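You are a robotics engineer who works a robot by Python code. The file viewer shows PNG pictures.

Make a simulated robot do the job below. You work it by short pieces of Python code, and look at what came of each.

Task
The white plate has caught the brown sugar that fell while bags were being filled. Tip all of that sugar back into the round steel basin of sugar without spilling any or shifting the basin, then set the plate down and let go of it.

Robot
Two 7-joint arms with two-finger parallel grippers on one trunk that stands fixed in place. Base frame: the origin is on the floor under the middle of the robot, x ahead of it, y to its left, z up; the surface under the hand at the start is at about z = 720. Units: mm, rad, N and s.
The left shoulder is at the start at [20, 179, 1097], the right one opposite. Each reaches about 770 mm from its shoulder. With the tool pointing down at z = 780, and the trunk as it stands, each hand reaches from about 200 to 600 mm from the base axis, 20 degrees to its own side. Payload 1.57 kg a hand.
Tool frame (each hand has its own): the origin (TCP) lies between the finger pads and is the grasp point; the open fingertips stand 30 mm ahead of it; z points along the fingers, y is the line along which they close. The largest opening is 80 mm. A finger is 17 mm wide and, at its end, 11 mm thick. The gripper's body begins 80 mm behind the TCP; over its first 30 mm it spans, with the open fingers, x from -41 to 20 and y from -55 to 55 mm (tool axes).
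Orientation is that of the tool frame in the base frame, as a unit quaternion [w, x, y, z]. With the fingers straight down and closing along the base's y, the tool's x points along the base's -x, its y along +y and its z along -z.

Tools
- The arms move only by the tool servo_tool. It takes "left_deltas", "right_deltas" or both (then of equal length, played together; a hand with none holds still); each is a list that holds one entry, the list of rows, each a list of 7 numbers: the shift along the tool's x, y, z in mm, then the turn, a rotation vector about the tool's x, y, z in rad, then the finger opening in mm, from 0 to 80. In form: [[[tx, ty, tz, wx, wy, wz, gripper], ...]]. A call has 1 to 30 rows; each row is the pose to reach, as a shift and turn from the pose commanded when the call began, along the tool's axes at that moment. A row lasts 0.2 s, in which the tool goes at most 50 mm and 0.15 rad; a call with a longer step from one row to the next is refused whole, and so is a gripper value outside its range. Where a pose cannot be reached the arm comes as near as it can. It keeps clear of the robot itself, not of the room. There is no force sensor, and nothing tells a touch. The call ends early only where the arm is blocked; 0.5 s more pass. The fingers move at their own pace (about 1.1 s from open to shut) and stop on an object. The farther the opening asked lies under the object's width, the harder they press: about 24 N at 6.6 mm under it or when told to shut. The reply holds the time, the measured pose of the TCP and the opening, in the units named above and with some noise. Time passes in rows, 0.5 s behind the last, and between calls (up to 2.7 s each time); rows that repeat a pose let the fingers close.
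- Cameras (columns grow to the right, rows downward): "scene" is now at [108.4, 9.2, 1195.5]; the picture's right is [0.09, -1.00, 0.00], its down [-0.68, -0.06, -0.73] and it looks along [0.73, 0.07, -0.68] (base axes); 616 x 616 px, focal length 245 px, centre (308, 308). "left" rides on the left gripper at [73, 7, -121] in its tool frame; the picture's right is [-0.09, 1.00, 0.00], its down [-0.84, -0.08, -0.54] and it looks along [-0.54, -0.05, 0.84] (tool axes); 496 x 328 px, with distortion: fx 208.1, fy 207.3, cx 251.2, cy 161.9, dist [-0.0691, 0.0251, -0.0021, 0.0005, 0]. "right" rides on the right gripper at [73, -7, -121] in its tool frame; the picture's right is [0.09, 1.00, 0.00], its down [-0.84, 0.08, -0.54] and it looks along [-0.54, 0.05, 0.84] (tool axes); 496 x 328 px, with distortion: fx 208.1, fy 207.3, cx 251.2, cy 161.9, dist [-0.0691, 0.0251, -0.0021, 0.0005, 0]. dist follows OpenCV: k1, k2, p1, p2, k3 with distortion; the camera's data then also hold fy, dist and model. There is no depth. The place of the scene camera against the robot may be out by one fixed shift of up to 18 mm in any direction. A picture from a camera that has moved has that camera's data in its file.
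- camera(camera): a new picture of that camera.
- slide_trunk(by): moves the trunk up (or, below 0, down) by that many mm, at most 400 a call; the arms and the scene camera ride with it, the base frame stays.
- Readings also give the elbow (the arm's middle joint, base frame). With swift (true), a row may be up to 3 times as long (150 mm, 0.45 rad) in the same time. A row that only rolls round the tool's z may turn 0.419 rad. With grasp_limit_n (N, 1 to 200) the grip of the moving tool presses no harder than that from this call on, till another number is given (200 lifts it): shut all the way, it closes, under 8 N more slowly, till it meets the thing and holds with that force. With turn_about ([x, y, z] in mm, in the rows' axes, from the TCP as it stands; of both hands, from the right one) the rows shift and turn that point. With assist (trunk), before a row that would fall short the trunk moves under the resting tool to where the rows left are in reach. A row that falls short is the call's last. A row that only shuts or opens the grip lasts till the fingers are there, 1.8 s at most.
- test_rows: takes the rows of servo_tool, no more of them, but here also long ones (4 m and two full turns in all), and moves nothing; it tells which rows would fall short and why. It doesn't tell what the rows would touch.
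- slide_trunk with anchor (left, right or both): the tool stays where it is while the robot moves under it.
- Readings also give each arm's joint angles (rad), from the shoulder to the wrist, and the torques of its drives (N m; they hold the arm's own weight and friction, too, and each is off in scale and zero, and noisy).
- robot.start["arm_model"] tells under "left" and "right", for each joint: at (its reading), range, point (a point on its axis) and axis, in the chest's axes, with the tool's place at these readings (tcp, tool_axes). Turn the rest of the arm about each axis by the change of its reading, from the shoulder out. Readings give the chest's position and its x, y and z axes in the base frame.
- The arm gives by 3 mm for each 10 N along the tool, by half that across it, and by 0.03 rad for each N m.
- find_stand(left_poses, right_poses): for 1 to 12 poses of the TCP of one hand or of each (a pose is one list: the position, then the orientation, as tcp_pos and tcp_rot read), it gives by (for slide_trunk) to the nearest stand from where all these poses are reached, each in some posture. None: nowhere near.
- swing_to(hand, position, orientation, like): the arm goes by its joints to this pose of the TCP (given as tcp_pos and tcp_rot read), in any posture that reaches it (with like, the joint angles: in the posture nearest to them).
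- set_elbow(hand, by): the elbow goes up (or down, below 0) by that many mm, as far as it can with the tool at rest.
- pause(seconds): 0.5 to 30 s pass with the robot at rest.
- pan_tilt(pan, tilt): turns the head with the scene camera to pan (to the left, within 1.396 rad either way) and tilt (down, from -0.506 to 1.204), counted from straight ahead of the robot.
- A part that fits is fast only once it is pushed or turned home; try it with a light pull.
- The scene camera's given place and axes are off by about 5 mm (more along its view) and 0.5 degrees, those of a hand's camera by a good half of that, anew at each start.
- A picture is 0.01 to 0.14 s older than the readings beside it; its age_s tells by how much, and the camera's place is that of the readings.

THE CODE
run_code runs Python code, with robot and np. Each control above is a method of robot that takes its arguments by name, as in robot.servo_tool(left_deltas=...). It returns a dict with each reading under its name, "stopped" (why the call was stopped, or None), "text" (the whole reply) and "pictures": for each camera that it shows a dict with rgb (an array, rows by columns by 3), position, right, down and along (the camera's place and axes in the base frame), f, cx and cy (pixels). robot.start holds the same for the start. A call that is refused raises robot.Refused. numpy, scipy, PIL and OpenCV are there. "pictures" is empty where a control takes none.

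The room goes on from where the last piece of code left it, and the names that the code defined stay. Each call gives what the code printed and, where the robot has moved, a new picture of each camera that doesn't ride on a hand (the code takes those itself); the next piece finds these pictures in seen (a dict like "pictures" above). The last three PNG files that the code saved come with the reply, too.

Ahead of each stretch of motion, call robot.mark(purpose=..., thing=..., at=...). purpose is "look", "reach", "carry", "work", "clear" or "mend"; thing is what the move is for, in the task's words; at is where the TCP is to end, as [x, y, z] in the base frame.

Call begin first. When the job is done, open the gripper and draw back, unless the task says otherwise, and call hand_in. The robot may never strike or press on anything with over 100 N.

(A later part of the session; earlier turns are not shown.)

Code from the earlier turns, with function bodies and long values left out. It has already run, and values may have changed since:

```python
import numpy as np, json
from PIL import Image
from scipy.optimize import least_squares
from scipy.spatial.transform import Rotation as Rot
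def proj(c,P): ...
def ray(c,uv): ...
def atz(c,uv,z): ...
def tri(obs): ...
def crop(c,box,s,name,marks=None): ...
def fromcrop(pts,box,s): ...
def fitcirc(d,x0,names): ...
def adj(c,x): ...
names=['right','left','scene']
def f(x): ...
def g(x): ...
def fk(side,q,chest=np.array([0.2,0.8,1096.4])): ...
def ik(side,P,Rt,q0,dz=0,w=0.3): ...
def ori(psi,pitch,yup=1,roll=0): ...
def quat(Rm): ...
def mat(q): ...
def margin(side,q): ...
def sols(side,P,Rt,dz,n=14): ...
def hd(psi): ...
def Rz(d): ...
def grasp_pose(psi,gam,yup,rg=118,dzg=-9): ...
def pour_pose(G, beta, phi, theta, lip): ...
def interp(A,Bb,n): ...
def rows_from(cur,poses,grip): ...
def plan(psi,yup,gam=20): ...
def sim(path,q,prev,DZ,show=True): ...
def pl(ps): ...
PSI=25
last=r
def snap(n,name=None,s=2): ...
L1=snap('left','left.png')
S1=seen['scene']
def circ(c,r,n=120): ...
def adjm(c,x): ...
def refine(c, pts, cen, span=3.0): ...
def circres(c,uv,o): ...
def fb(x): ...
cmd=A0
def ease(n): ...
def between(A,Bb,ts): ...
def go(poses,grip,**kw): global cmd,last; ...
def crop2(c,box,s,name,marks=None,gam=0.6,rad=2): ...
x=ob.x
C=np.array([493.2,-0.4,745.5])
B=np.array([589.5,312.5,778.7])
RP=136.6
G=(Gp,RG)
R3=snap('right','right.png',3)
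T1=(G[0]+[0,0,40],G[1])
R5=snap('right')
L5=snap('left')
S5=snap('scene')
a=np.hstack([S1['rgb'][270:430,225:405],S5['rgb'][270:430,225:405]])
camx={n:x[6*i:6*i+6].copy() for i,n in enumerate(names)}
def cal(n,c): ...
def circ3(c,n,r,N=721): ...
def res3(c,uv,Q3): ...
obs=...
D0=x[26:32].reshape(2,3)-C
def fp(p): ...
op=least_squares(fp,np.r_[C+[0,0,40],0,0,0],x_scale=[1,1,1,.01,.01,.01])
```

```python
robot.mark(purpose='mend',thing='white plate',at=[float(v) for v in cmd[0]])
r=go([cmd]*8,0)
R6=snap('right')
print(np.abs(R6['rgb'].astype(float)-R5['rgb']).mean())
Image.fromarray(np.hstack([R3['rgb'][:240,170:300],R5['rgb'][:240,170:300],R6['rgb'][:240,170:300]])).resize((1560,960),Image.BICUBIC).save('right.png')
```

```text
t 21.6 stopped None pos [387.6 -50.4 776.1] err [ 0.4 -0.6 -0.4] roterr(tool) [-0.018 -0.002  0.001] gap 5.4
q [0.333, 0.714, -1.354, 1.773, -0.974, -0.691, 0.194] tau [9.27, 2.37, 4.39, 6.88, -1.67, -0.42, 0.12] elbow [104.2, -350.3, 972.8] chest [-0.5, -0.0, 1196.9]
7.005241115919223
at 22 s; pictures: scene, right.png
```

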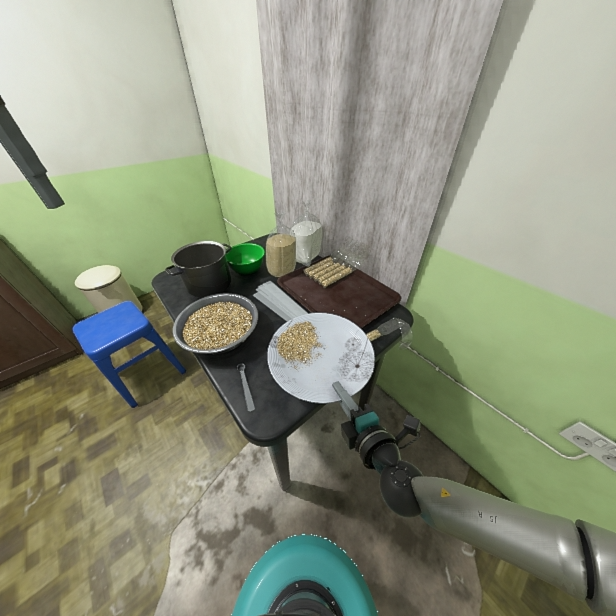

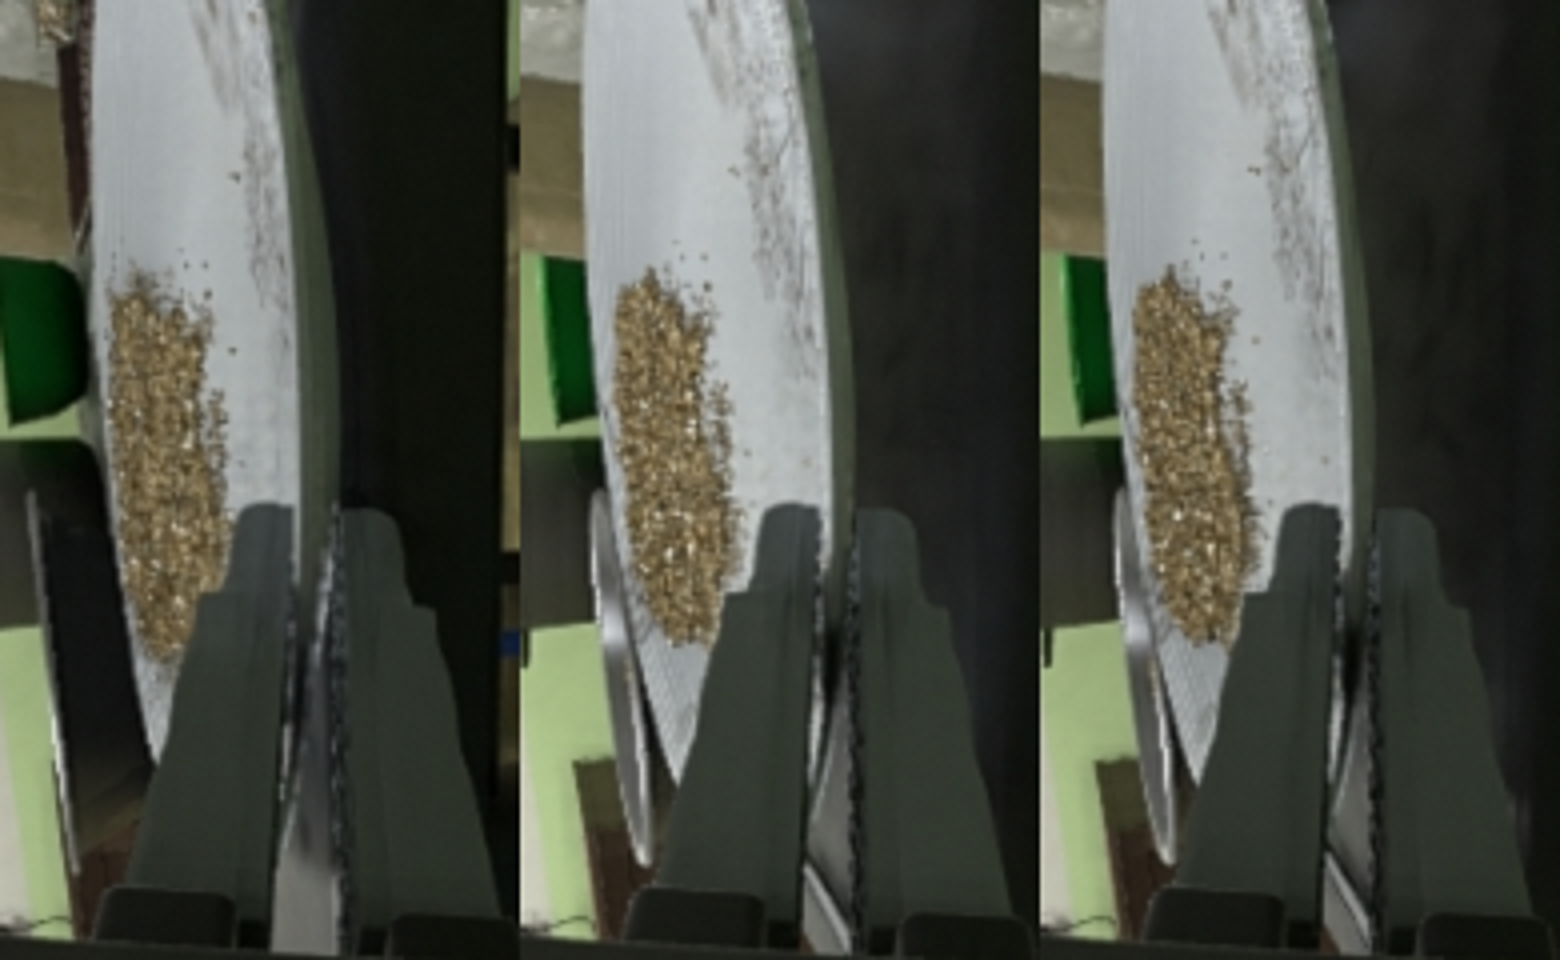

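```python
S6=snap('scene');L6=snap('left')
Hm=(np.array(last['right_tcp_pos']),mat(last['right_tcp_rot']))
def autoedge(c,cen,n,span=2.0,N=48):
    Q=proj(c,circ3(cen,n,RP,N+1)[:-1]); H,W=c['rgb'].shape[:2]
    ok=(Q[:,0]>3)&(Q[:,0]<W-4)&(Q[:,1]>3)&(Q[:,1]<H-4)
    return refine(c,Q[ok],None,span)
p=op.x.copy()
for it in range(3):
    n_=Rot.from_rotvec(p[3:]).as_matrix()[:,2]
    ob2=[(cal('scene',S6),autoedge(cal('scene',S6),p[:3],n_)),(cal('left',L6),autoedge(cal('left',L6),p[:3],n_)),(cal('right',R6),refine(R6,obs[2][1],None,1.0))]
    def fq(v):
        n=Rot.from_rotvec([v[3],v[4],0]).as_matrix()[:,2]
        return np.concatenate([res3(c,uv,circ3(v[:3],n,RP)) for c,uv in ob2])
    oq=least_squares(fq,p[:5],x_scale=[1,1,1,.01,.01],loss='cauchy',f_scale=0.4);p[:5]=oq.x
print(p[:3],np.degrees(p[3:]),np.median(np.abs(oq.fun)))
Pc=p[:3].copy();Pr=Rot.from_rotvec(p[3:]).as_matrix()
# plate frame in tool frame
pc_t=Hm[1].T@(Pc-Hm[0]); Pr_t=Hm[1].T@Pr
print('plate in tool',pc_t,Pr_t[:,2])
def sugarmask(c):
    a=c['rgb'].astype(float); return (a[...,0]-a[...,2]>22)&(a[...,0]>90)&(a[...,0]>a[...,1])
c=cal('scene',S6);m=sugarmask(S6);vv,uu=np.nonzero(m);d=ray(c,np.c_[uu,vv]);n_=Pr[:,2]
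t=((Pc-n_*16-c['position'])@n_)/(d@n_);Q=(c['position']+d*t[:,None]-Pc)@Pr;Q=Q[np.hypot(Q[:,0],Q[:,1])<128]
print(len(Q),Q.mean(0),np.degrees(np.arctan2(*Q.mean(0)[[1,0]])))
for beta in(40,45,50,55): print(beta,np.percentile(Q@hd(beta+90),[0,1,10,50,90,99,100]).round())
```

```text
[498.025   2.254 785.623] [ 0.2   -1.723 -0.291] 0.12494400585691842
plate in tool [ -0.874 -50.871 111.662] [-0.011 -0.929 -0.37 ]
1186 [ 35.238  63.738 -16.   ] 61.06378102268623
40 [-41. -37. -18.  28.  69.  83.  88.]
45 [-50. -45. -25.  22.  63.  78.  82.]
50 [-59. -53. -32.  17.  57.  73.  76.]
55 [-67. -61. -39.  10.  51.  67.  70.]
at 22 s; pictures: none, as the robot has not moved
```

```python
def plate_to_tool(cen,Rw):
    Rt=Rw@Pr_t.T; return cen-Rt@pc_t,Rt
def tool_to_plate(T): return T[0]+T[1]@pc_t, T[1]@Pr_t
def pourT(beta,phi,theta,lip):
    Rw=Rot.from_rotvec(np.radians(theta)*hd(phi+90)).as_matrix()@Rz(phi-beta)
    return plate_to_tool(lip-Rw@(hd(beta)*RP),Rw)
rr_=np.linspace(0,RP,50);dep=np.interp(rr_,[0,85,90,110,RP],[25.5,25.5,23,16,4]);aa=np.linspace(0,2*np.pi,180)
UND=np.concatenate([np.c_[r_*np.cos(aa),r_*np.sin(aa),np.full(180,-d_)] for r_,d_ in zip(rr_,dep)])
def clear(T):
    cen,Rw=tool_to_plate(T);Q=UND@Rw.T+cen;rad=np.hypot(Q[:,0]-B[0],Q[:,1]-B[1])
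    return np.hypot(rad-117,Q[:,2]-(B[2]-3)).min()-4, Q[:,2].min()
def pour_at(th):
    beta=np.interp(th,[0,50,62,70],[52,52,55,60]);phi=np.interp(th,[0,50,62,70],[78,80,90,104])
    h=np.interp(th,[0,12,25,40,70],[48,36,24,15,14])
    return pourT(beta,phi,th,B-hd(phi)*30-hd(phi+90)*np.interp(th,[0,50,62],[8,8,3])+[0,0,h])
Tend=pour_at(12)
ts=ease(15)
carry=between(cmd,Tend,ts)
# rise early, so that the plate is over the rim's height before it gets there
z0,z1=cmd[0][2],Tend[0][2]
carry=[(P+[0,0,(z1-z0)*(1-(1-t)**1.8-t)],Rt) for (P,Rt),t in zip(carry,ts)]
for T in carry: print(T[0].round(),np.round(clear(T),1),tool_to_plate(T)[0].round())
for th in(12,18,25,32,40,50,56,62,66,70): T=pour_at(th);print(th,T[0].round(),np.round(clear(T),1))
test=carry[2::3]+[pour_at(t) for t in(18,25,32,40,45,50,54,58,62,65,68,70)]
print(robot.test_rows(right_deltas=[rows_from(cmd,test,0)])['text'])
q=sim(test,np.array(last['right_joint angles']),cmd,100.5)
print('bag',tri([(cal('scene',S1),np.array([281,240.])),(cal('left',L1),np.array([415/2,465/2]))]))
```

```text
[388. -49. 778.] [ 64.9 760.2] [498.   4. 790.]
[392. -45. 783.] [ 60.1 764.6] [501.   9. 794.]
[397. -40. 790.] [ 52.8 771.1] [505.  18. 800.]
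[404. -33. 800.] [ 44.4 778.7] [510.  29. 807.]
[413. -24. 810.] [ 37.2 786.3] [517.  42. 815.]
[423. -14. 821.] [ 33.8 793. ] [523.  56. 823.]
[433.  -3. 831.] [ 32.2 798.6] [531.  72. 831.]
[444.   8. 840.] [ 30.3 802.7] [538.  87. 837.]
[454.  19. 848.] [ 28.9 805.1] [544. 102. 841.]
[464.  29. 853.] [ 26.6 806. ] [550. 116. 844.]
[473.  38. 857.] [ 26.3 805.5] [555. 128. 845.]
[480.  45. 859.] [ 25.9 804.2] [559. 137. 845.]
[485.  50. 860.] [ 25.1 802.6] [562. 145. 844.]
[489.  54. 860.] [ 24.4 801.3] [564. 149. 843.]
[490.  55. 860.] [ 24.1 800.8] [565. 151. 843.]
12 [490.  55. 860.] [ 24.1 800.8]
18 [492.  60. 880.] [ 25.7 801.1]
25 [495.  70. 901.] [ 27.6 799.1]
32 [499.  83. 924.] [ 31.5 795.1]
40 [504. 102. 948.] [ 30.8 790.6]
50 [510. 130. 978.] [ 34.4 790.8]
56 [523. 146. 993.] [ 37.3 790.9]
62 [ 533.  163. 1005.] [ 40.3 791.1]
66 [ 545.  173. 1010.] [ 41.4 791.2]
70 [ 554.  183. 1014.] [ 42.5 791.3]
every row is in reach
[397. -40. 790.] [ 0.39  0.72 -1.37  1.8  -0.9  -0.66  0.12] 0.0 [ 116. -350.  980.  222. -131.  863.]
[423. -14. 821.] [ 0.61  0.72 -1.47  1.84 -0.57 -0.61 -0.1 ] 0.0 [ 159. -350. 1004.  261. -120.  904.]
[454.  19. 848.] [ 0.91  0.66 -1.63  1.79 -0.22 -0.53 -0.28] 0.0 [ 214. -335. 1043.  313. -104.  945.]
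[480.  45. 859.] [ 1.13  0.56 -1.79  1.67  0.02 -0.41 -0.37] 0.0 [ 254. -310. 1080.  357.  -87.  967.]
[490.  55. 860.] [ 1.21  0.51 -1.86  1.6   0.1  -0.34 -0.39] 0.0 [ 268. -297. 1095.  374.  -80.  972.]
[492.  60. 880.] [ 1.4   0.44 -2.01  1.65  0.31 -0.42 -0.43] 0.0 [ 288. -281. 1139.  379.  -63. 1007.]
[495.  70. 901.] [ 1.6   0.33 -2.14  1.66  0.56 -0.47 -0.49] 0.0 [ 304. -251. 1189.  386.  -38. 1046.]
[499.  83. 924.] [ 1.77  0.18 -2.25  1.62  0.87 -0.48 -0.6 ] 0.0 [ 308. -211. 1238.  394.   -7. 1083.]
[504. 102. 948.] [ 1.89  0.03 -2.29  1.52  1.28 -0.53 -0.88] 0.0 [ 303. -165. 1272.  403.   34. 1119.]
[507. 115. 964.] [ 1.91 -0.04 -2.25  1.42  1.49 -0.64 -1.08] 0.0 [ 299. -145. 1277.  409.   62. 1142.]
[510. 130. 978.] [ 1.91 -0.12 -2.19  1.29  1.63 -0.77 -1.24] 0.0 [ 296. -122. 1275.  416.   93. 1162.]
[519. 140. 988.] [ 1.88 -0.18 -2.16  1.16  1.69 -0.86 -1.41] 0.0 [ 294. -105. 1269.  425.  111. 1174.]
[527. 151. 997.] [ 1.86 -0.25 -2.14  1.02  1.73 -0.95 -1.55] 0.0 [ 289.  -85. 1262.  432.  131. 1184.]
[ 533.  163. 1005.] [ 1.84 -0.33 -2.13  0.87  1.76 -1.02 -1.69] 0.0 [ 283.  -63. 1253.  437.  151. 1192.]
[ 542.  170. 1009.] [ 1.8  -0.37 -2.11  0.77  1.73 -1.05 -1.82] 0.0 [ 279.  -51. 1243.  441.  160. 1193.]
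[ 550.  178. 1012.] [ 1.65 -0.37 -1.8   0.68  1.35 -1.18 -1.95] 0.0 [ 281.  -48. 1212.  443.  168. 1193.]
[ 554.  183. 1014.] [ 1.56 -0.37 -1.57  0.67  1.09 -1.25 -2.03] 1.8 [ 281.  -47. 1194.  441.  171. 1192.]
bag (array([942.346, 179.154, 846.163]), [array([-1. ,  2.3]), array([-1.1,  2.5])])
at 22 s; pictures: scene
```

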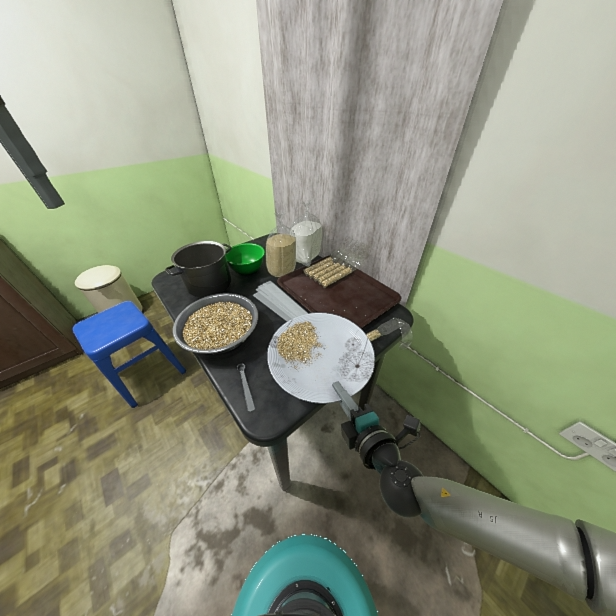

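```python
def pour_at(th):
    beta=np.interp(th,[0,50,62,70],[52,52,55,60]);phi=np.interp(th,[0,50,62,70],[78,80,90,104])
    h=np.interp(th,[0,12,25,40,70],[46,32,18,10,10])
    return pourT(beta,phi,th,B-hd(phi)*30-hd(phi+90)*np.interp(th,[0,50,62],[8,8,3])+[0,0,h])
N=20;tt=np.arange(1,N+1)/N
sm=lambda u:(1-np.cos(np.pi*np.clip(u,0,1)))/2
carry=[]
for t in tt:
    s=sm(t/0.8);th=22*sm((t-0.35)/0.65);Te=pour_at(th)
    P,Rt=between(cmd,Te,[s])[0]
    carry.append((P+[0,0,(Te[0][2]-cmd[0][2])*(1-(1-s)**2.5-s)],Rt))
print(np.array([clear(T)[0] for T in carry]).round(),np.array([T[0][2] for T in carry]).round())
assert min(clear(T)[0] for T in carry)>15
tr=robot.test_rows(right_deltas=[rows_from(cmd,carry,0)])['text'];print(tr);assert 'every row' in tr
robot.mark(purpose='carry',thing='white plate',at=[float(v) for v in carry[-1][0]])
r=go(carry,0)
R7=snap('right');L7=snap('left')
def overlay(c,n,box,s,name):
    cen,Rw=tool_to_plate((np.array(last['right_tcp_pos']),mat(last['right_tcp_rot'])))
    cc=cal(n,c)
    crop2(c,box,s,name,[(proj(cc,circ3(cen,Rw[:,2],RP,50)),(255,0,0)),(proj(cc,circ(B,121,40)),(0,255,255))],gam=0.9)
overlay(L7,'left',(110,40,310,200),6,'left.png')
overlay(R7,'right',(130,0,330,240),4,'right.png')
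```

```text
[65. 61. 55. 47. 40. 35. 33. 29. 27. 24. 22. 23. 22. 21. 21. 21. 21. 21. 21. 21.] [778. 780. 785. 790. 796. 802. 807. 812. 818. 825. 832. 840. 849. 857. 865. 872. 878. 883. 886. 887.]
every row is in reach
t 26.5 stopped None pos [494.3  66.3 887. ] err [0.4 0.8 0.3] roterr(tool) [ 0.003 -0.     0.001] gap 5.4
q [1.576, 0.332, -2.197, 1.646, 0.316, -0.424, -0.239] tau [16.4, -0.12, 7.47, -0.65, -0.95, 0.11, 0.17] elbow [299.8, -252.2, 1182.3] chest [-0.4, 0.2, 1197.0]
at 27 s; pictures: scene, left.png, right.png
```

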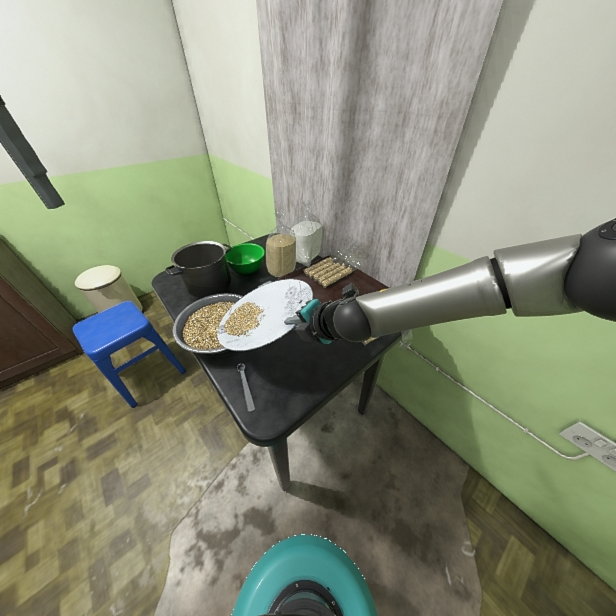

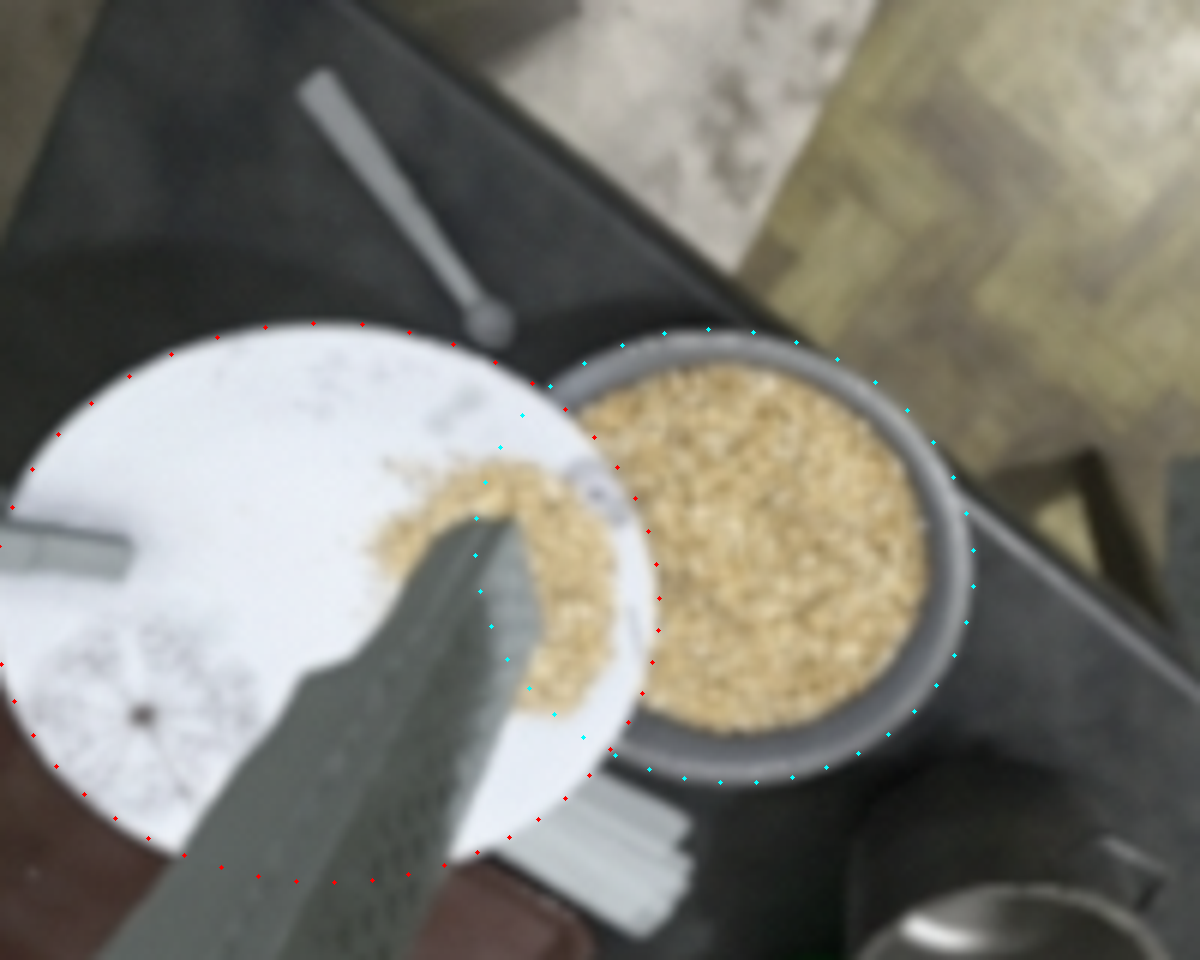

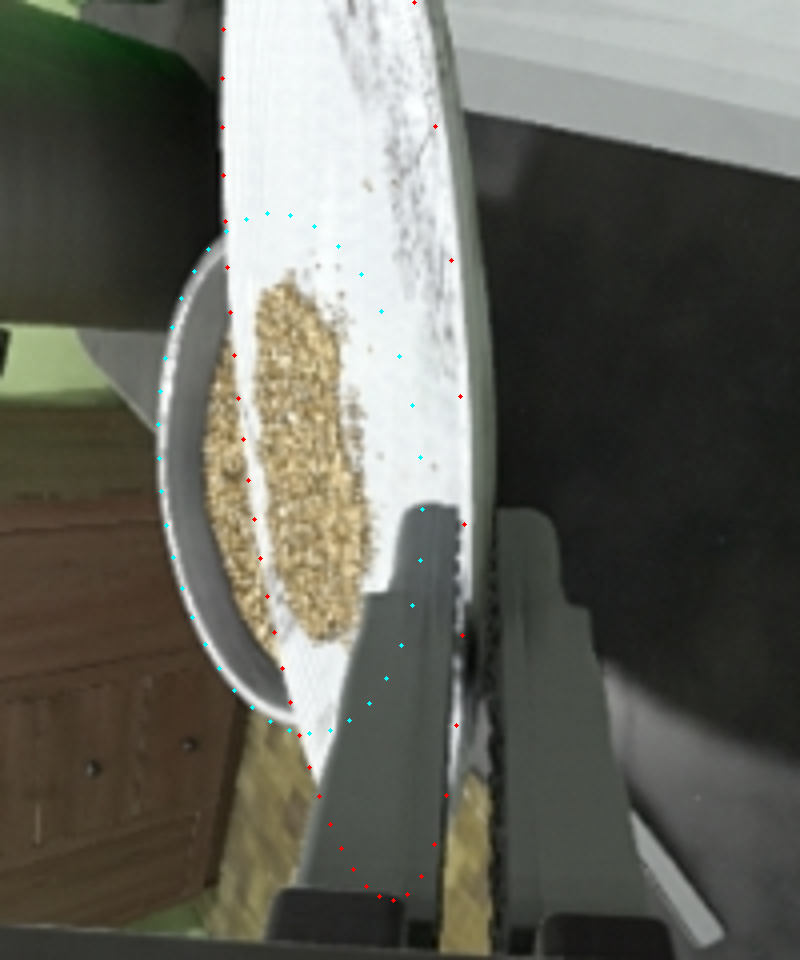

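```python
def pour_at(th):
    beta=np.interp(th,[0,50,62,70],[52,52,55,60]);phi=np.interp(th,[0,50,62,70],[78,80,90,104])
    h=np.interp(th,[0,12,25,40,70],[46,32,18,10,10]);back=np.interp(th,[22,32,50,62],[30,24,24,30])
    return pourT(beta,phi,th,B-hd(phi)*back-hd(phi+90)*np.interp(th,[0,50,62],[8,8,3])+[0,0,h])
def ramp(n,a=3):
    w=np.minimum(np.minimum(np.arange(1,n+1),np.arange(n,0,-1))/(a+1),1);return np.cumsum(w)/w.sum()
poses=[pour_at(22+25*u) for u in ramp(24)]
print(min(clear(T)[0] for T in poses))
tr=robot.test_rows(right_deltas=[rows_from(cmd,poses,0)])['text'];print(tr);assert 'every row' in tr
robot.mark(purpose='work',thing='brown sugar on the white plate, into the steel basin',at=[float(v) for v in poses[-1][0]])
r=go(poses,0)
R8=snap('right');L8=snap('left')
overlay(L8,'left',(110,40,310,200),6,'left.png')
overlay(R8,'right',(130,0,330,240),4,'right.png')
```

```text
21.45715681612535
every row is in reach
t 31.8 stopped None pos [507.5 127.2 966.6] err [-2.   0.   1.7] roterr(tool) [-0.002 -0.001  0.001] gap 5.4
q [1.873, -0.066, -2.166, 1.351, 1.518, -0.747, -1.161] tau [16.87, 2.36, 5.07, -3.37, -0.98, 0.87, 0.27] elbow [299.3, -136.7, 1264.4] chest [1.0, 0.3, 1193.4]
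at 32 s; pictures: scene, left.png, right.png
```

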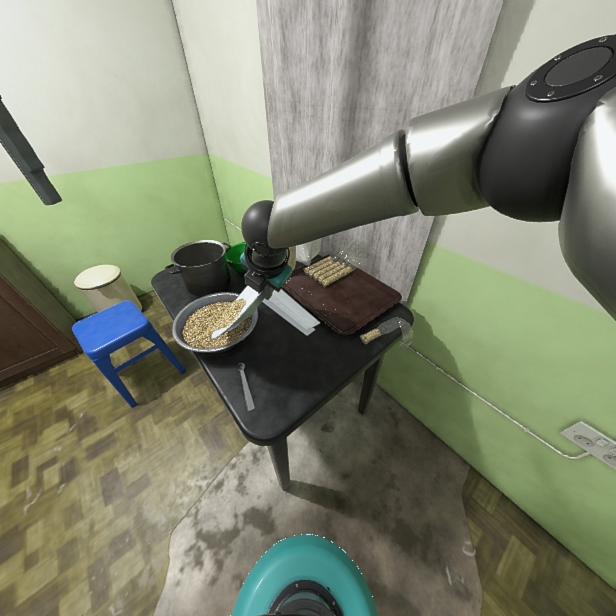

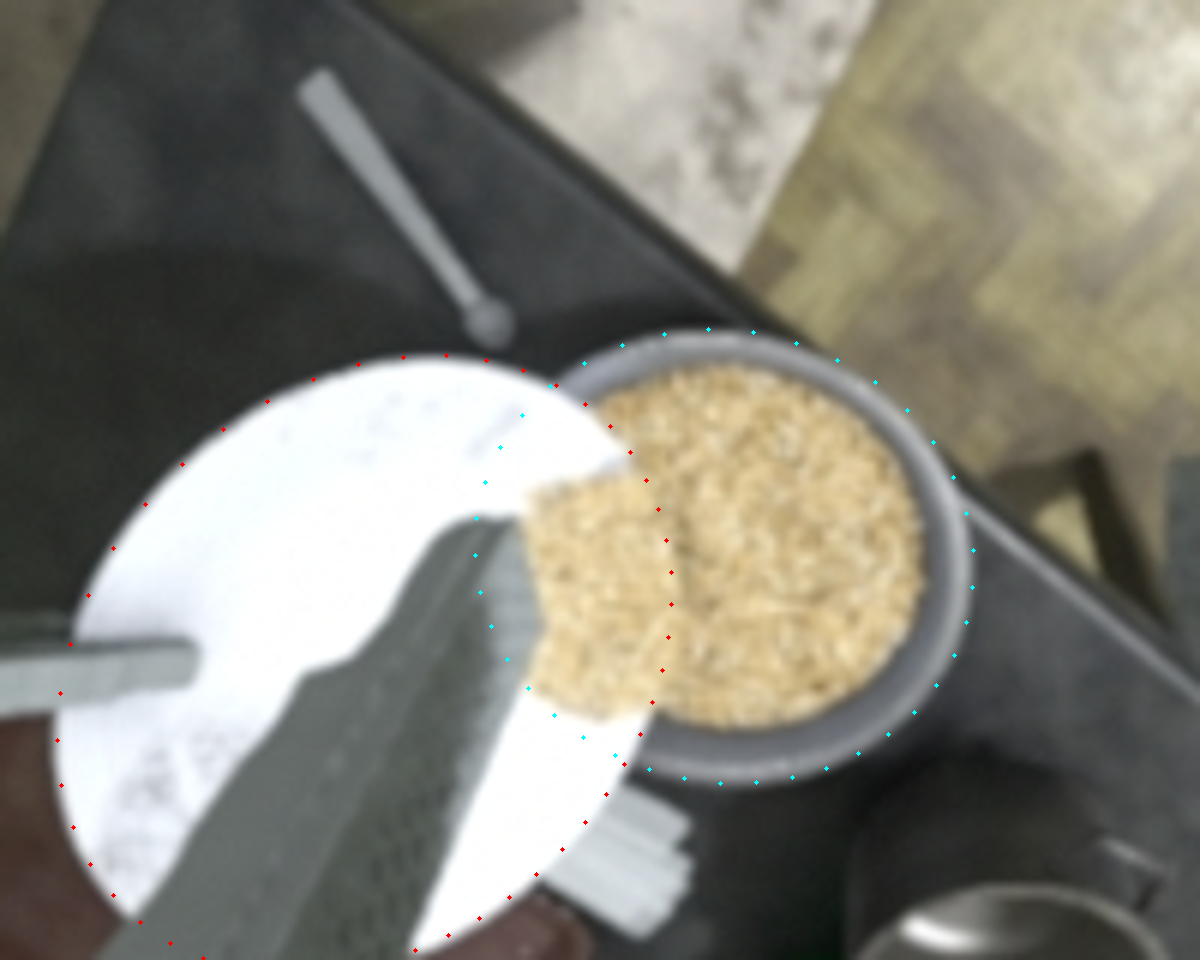

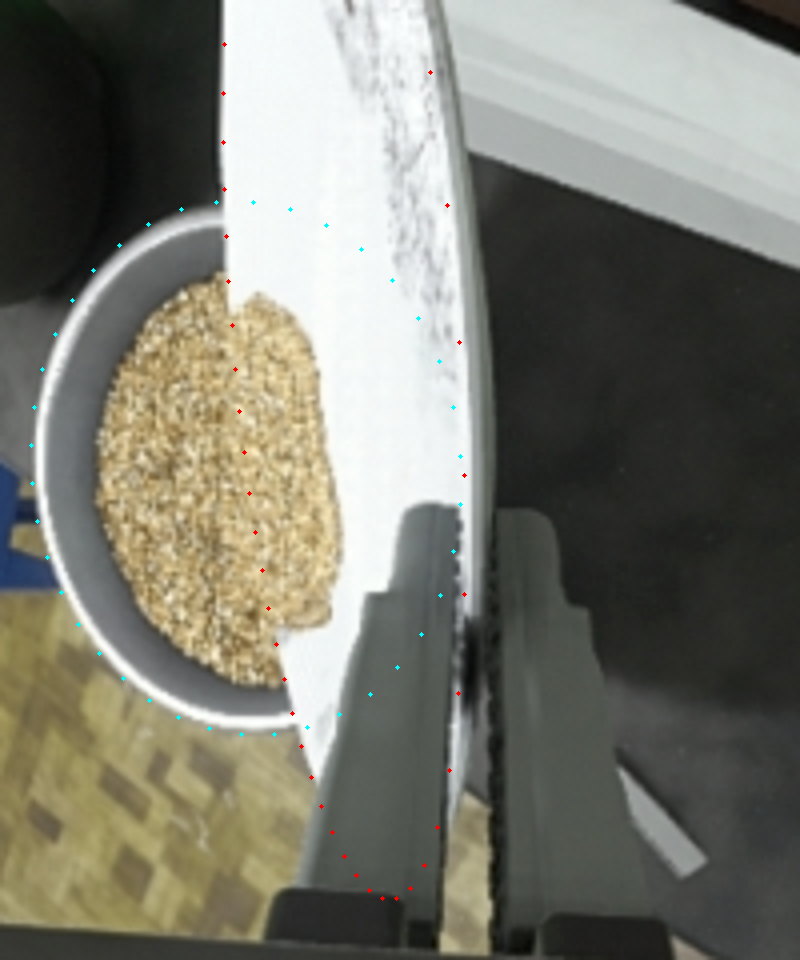

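```python
R9=snap('right');L9=snap('left');S9=snap('scene')
overlay(L9,'left',(110,40,310,200),6,'left.png')
overlay(R9,'right',(130,0,330,240),4,'right.png')
crop(S9,(160,275,300,375),8,'a.png')
cen,Rw=tool_to_plate((np.array(last['right_tcp_pos']),mat(last['right_tcp_rot'])))
def onplate(c,uv,dep=0):
    d=ray(c,uv);n=Rw[:,2];t=((cen-n*dep-c['position'])@n)/(d@n);return c['position']+d*t[:,None]
Q=onplate(cal('left',L8),fromcrop([(632,466),(652,708)],(110,40),6))
print(Q,np.hypot(*(Q-B)[:,:2].T),(Q-B)@hd(80),(Q-B)@hd(170),np.degrees(np.arctan2(*(((Q-cen)@Rw)[:,[1,0]]).T)))
```

```text
[[517.508 284.042 807.682]
 [647.102 269.296 798.492]] [77.413 72.004] [-40.527 -32.545] [ 65.957 -64.229] [84.448 26.948]
at 33 s; pictures: left.png, right.png, a.png
```

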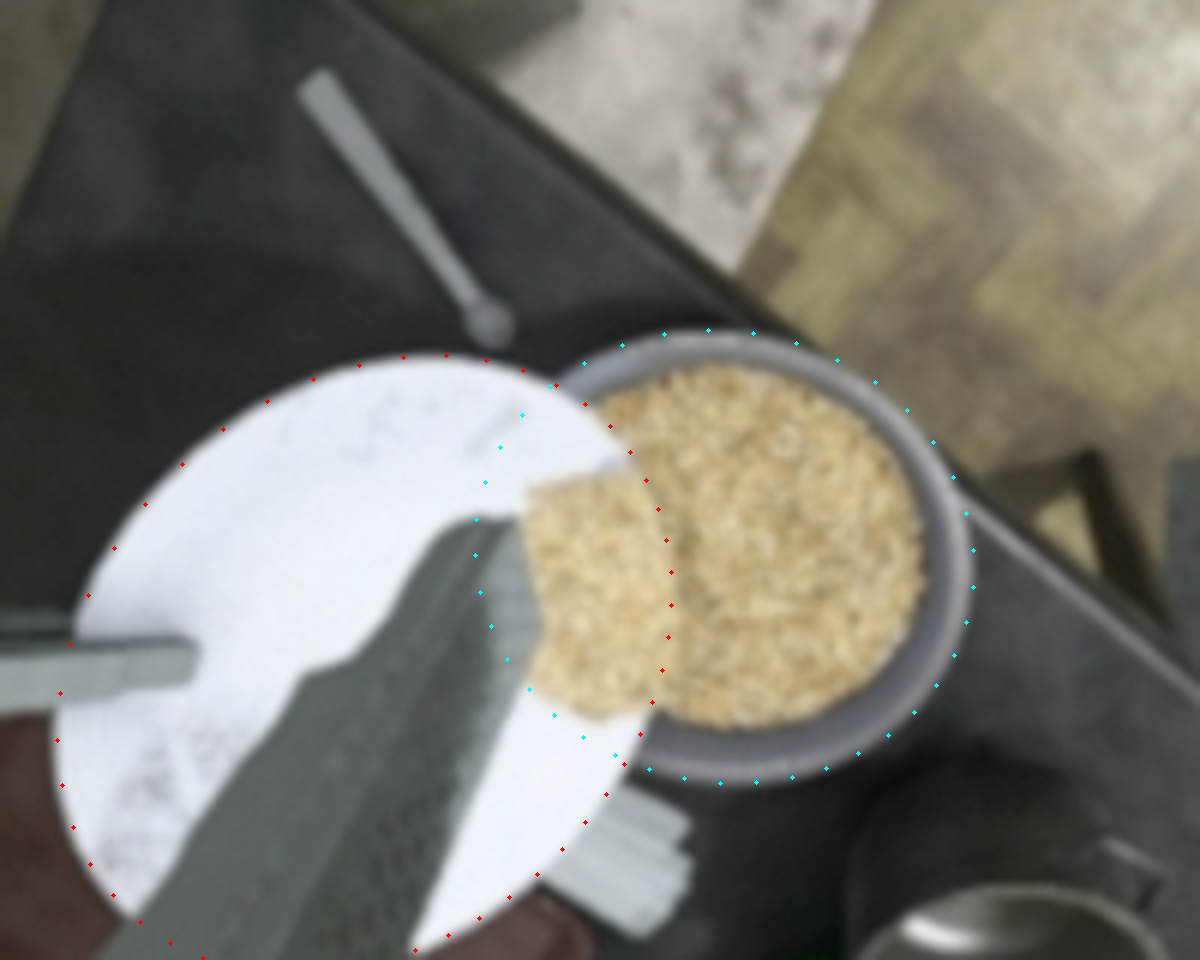

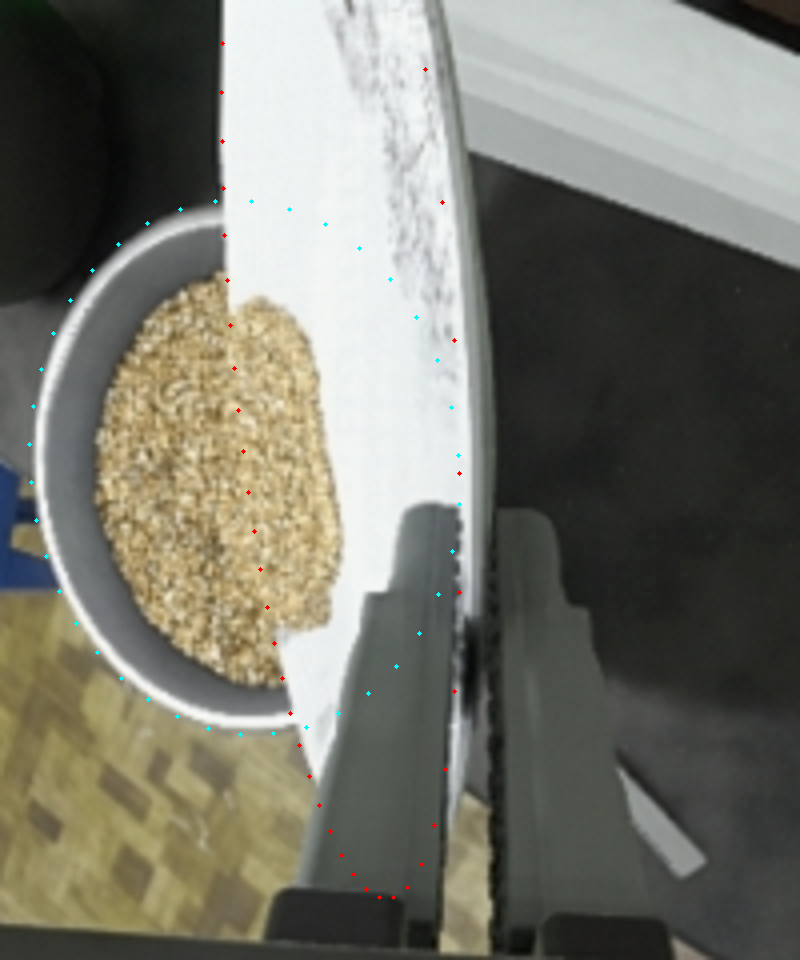

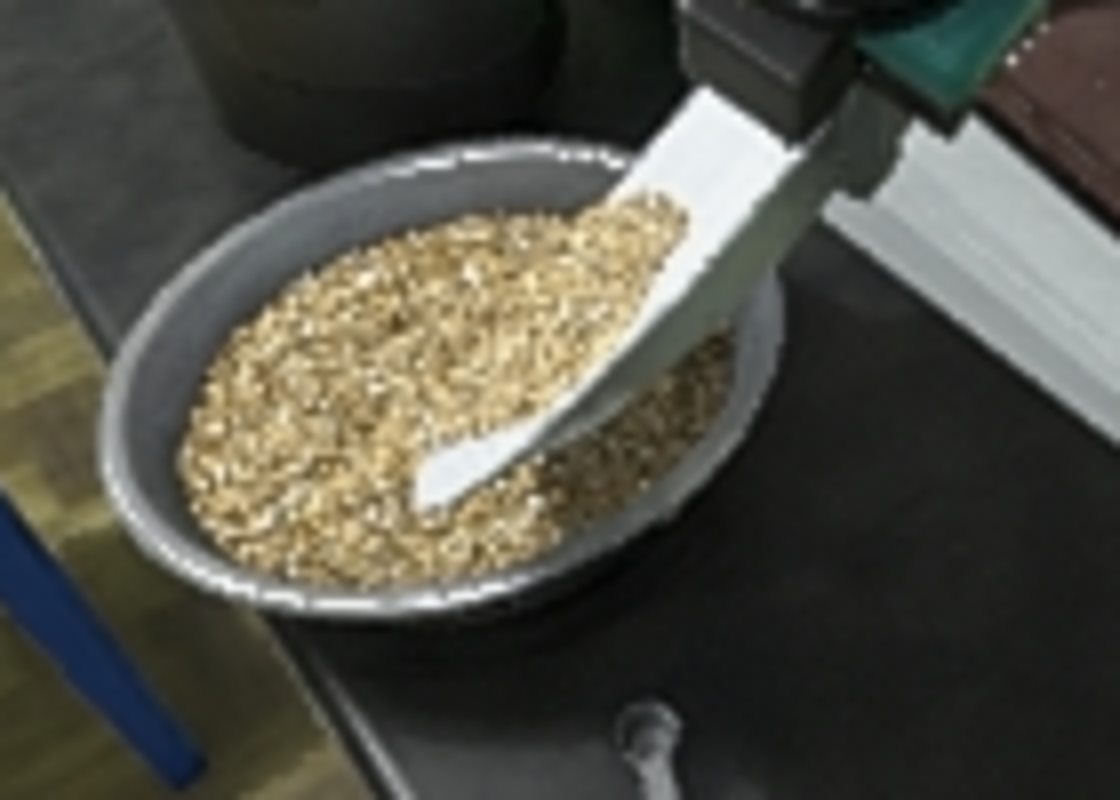

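```python
poses=[pour_at(47+14*u) for u in ramp(18)]
tr=robot.test_rows(right_deltas=[rows_from(cmd,poses,0)])['text'];print(tr);assert 'every row' in tr
robot.mark(purpose='work',thing='brown sugar on the white plate, into the steel basin',at=[float(v) for v in poses[-1][0]])
r=go(poses,0)
R10=snap('right');L10=snap('left')
overlay(L10,'left',(110,40,310,200),6,'left.png')
overlay(R10,'right',(130,0,330,240),4,'right.png')
```

```text
every row is in reach
t 37.0 stopped None pos [ 531.1  159.8 1000.6] err [-0.2 -0.6  1.6] roterr(tool) [-0.002  0.002 -0.002] gap 5.3
q [1.815, -0.29, -2.059, 0.918, 1.67, -1.044, -1.646] tau [17.41, 3.08, 3.77, -3.43, -1.1, 0.63, 0.23] elbow [288.5, -71.1, 1245.2] chest [0.9, 0.1, 1193.4]
at 37 s; pictures: scene, left.png, right.png
```

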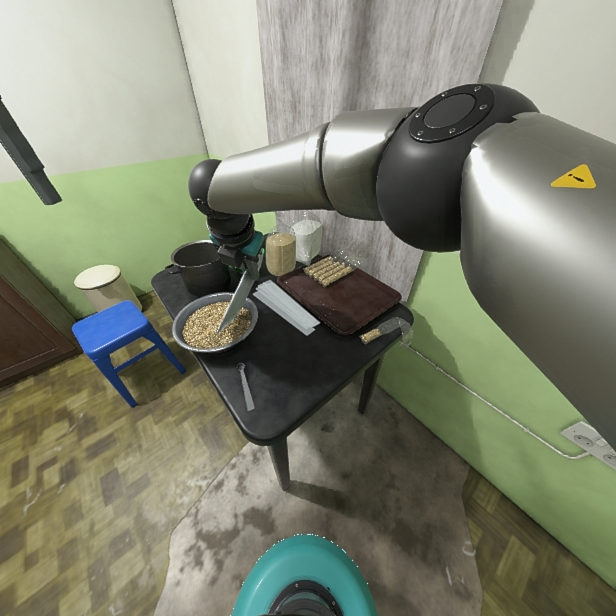

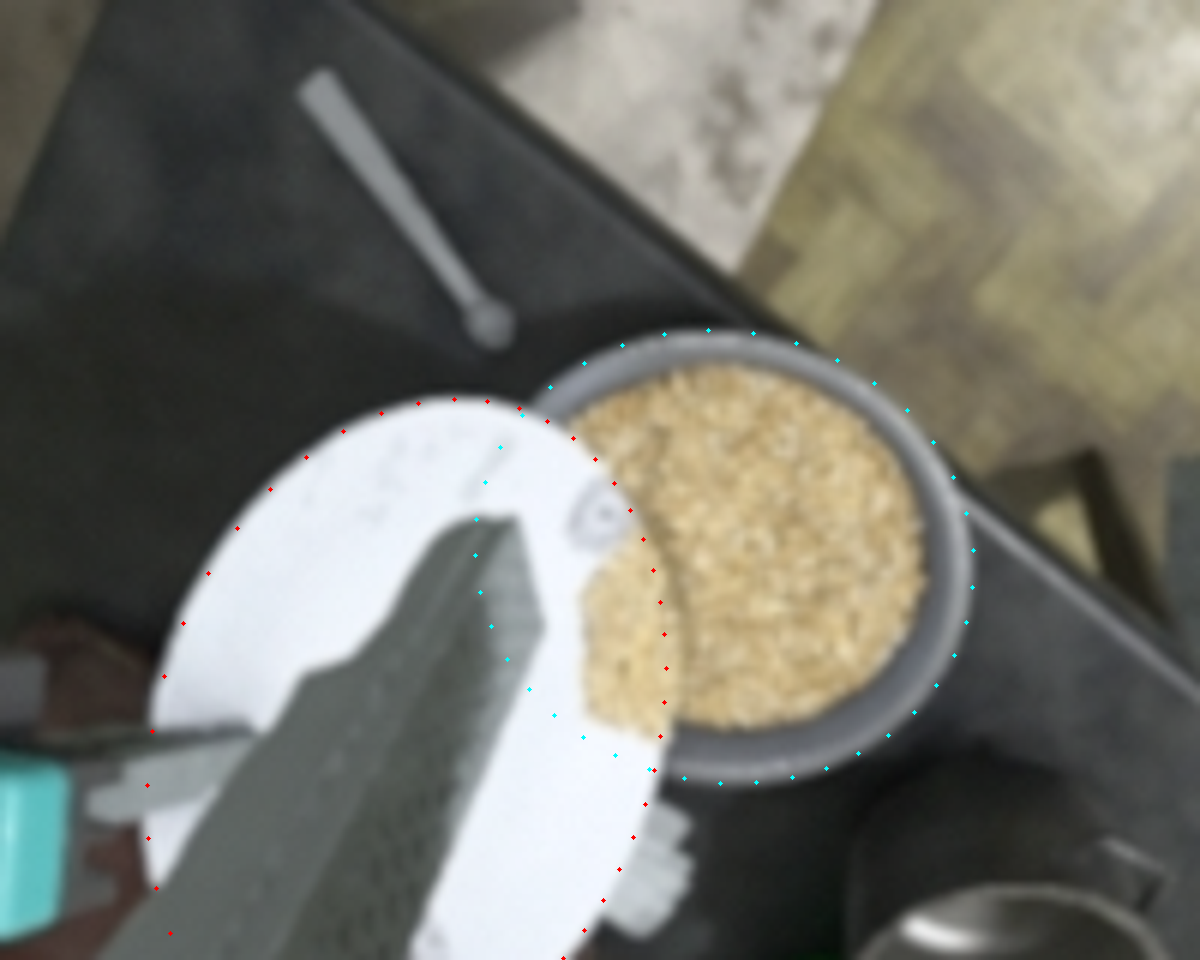

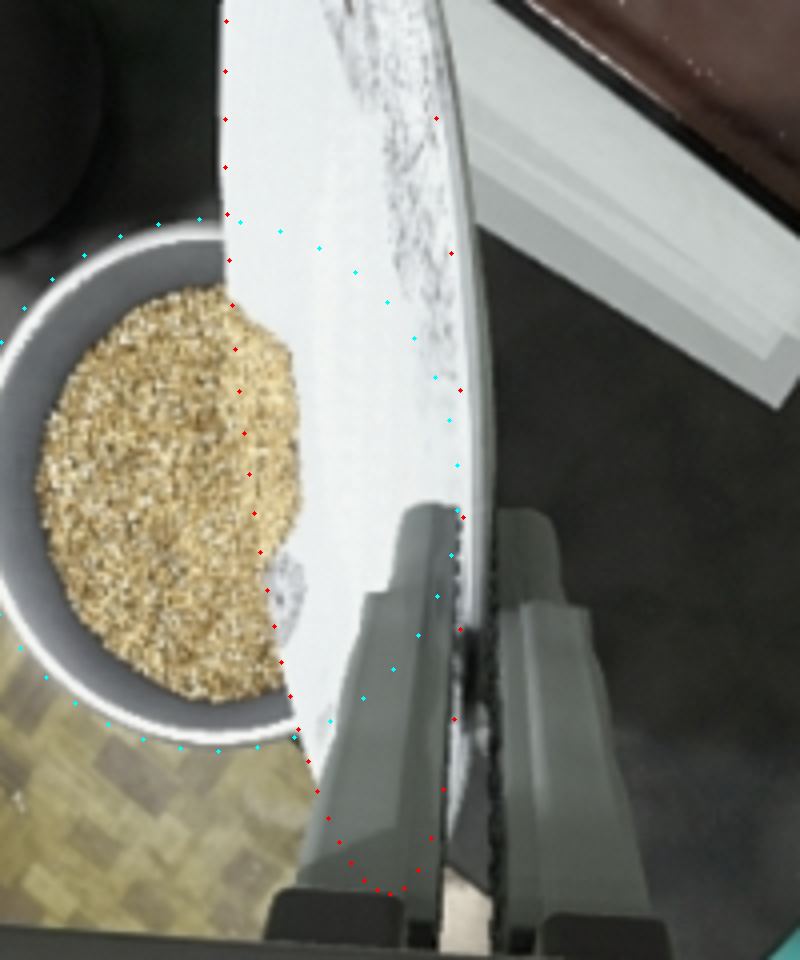

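```python
R11=snap('right');L11=snap('left');S11=snap('scene')
overlay(L11,'left',(170,80,290,190),9,'left.png')
overlay(R11,'right',(130,40,260,200),7,'right.png')
crop(S11,(160,275,300,375),8,'a.png')
cen,Rw=tool_to_plate((np.array(last['right_tcp_pos']),mat(last['right_tcp_rot'])))
Q=onplate(cal('left',L10),fromcrop([(640,535),(662,740)],(110,40),6))
print(Q,np.hypot(*(Q-B)[:,:2].T),(Q-B)@hd(89),(Q-B)@hd(179),np.degrees(np.arctan2(*(((Q-cen)@Rw)[:,[1,0]]).T)))
Q=onplate(cal('left',L10),fromcrop([(582,600),(587,710)],(110,40),6),10);print((Q-cen)@Rw)
```

```text
[[555.259 279.217 795.444]
 [662.353 272.538 804.914]] [47.751 83.094] [-33.876 -38.684] [ 33.654 -73.54 ] [70.707 24.447]
[[ 39.205  88.128 -10.   ]
 [ 74.966  48.43  -10.   ]]
at 38 s; pictures: left.png, right.png, a.png
```

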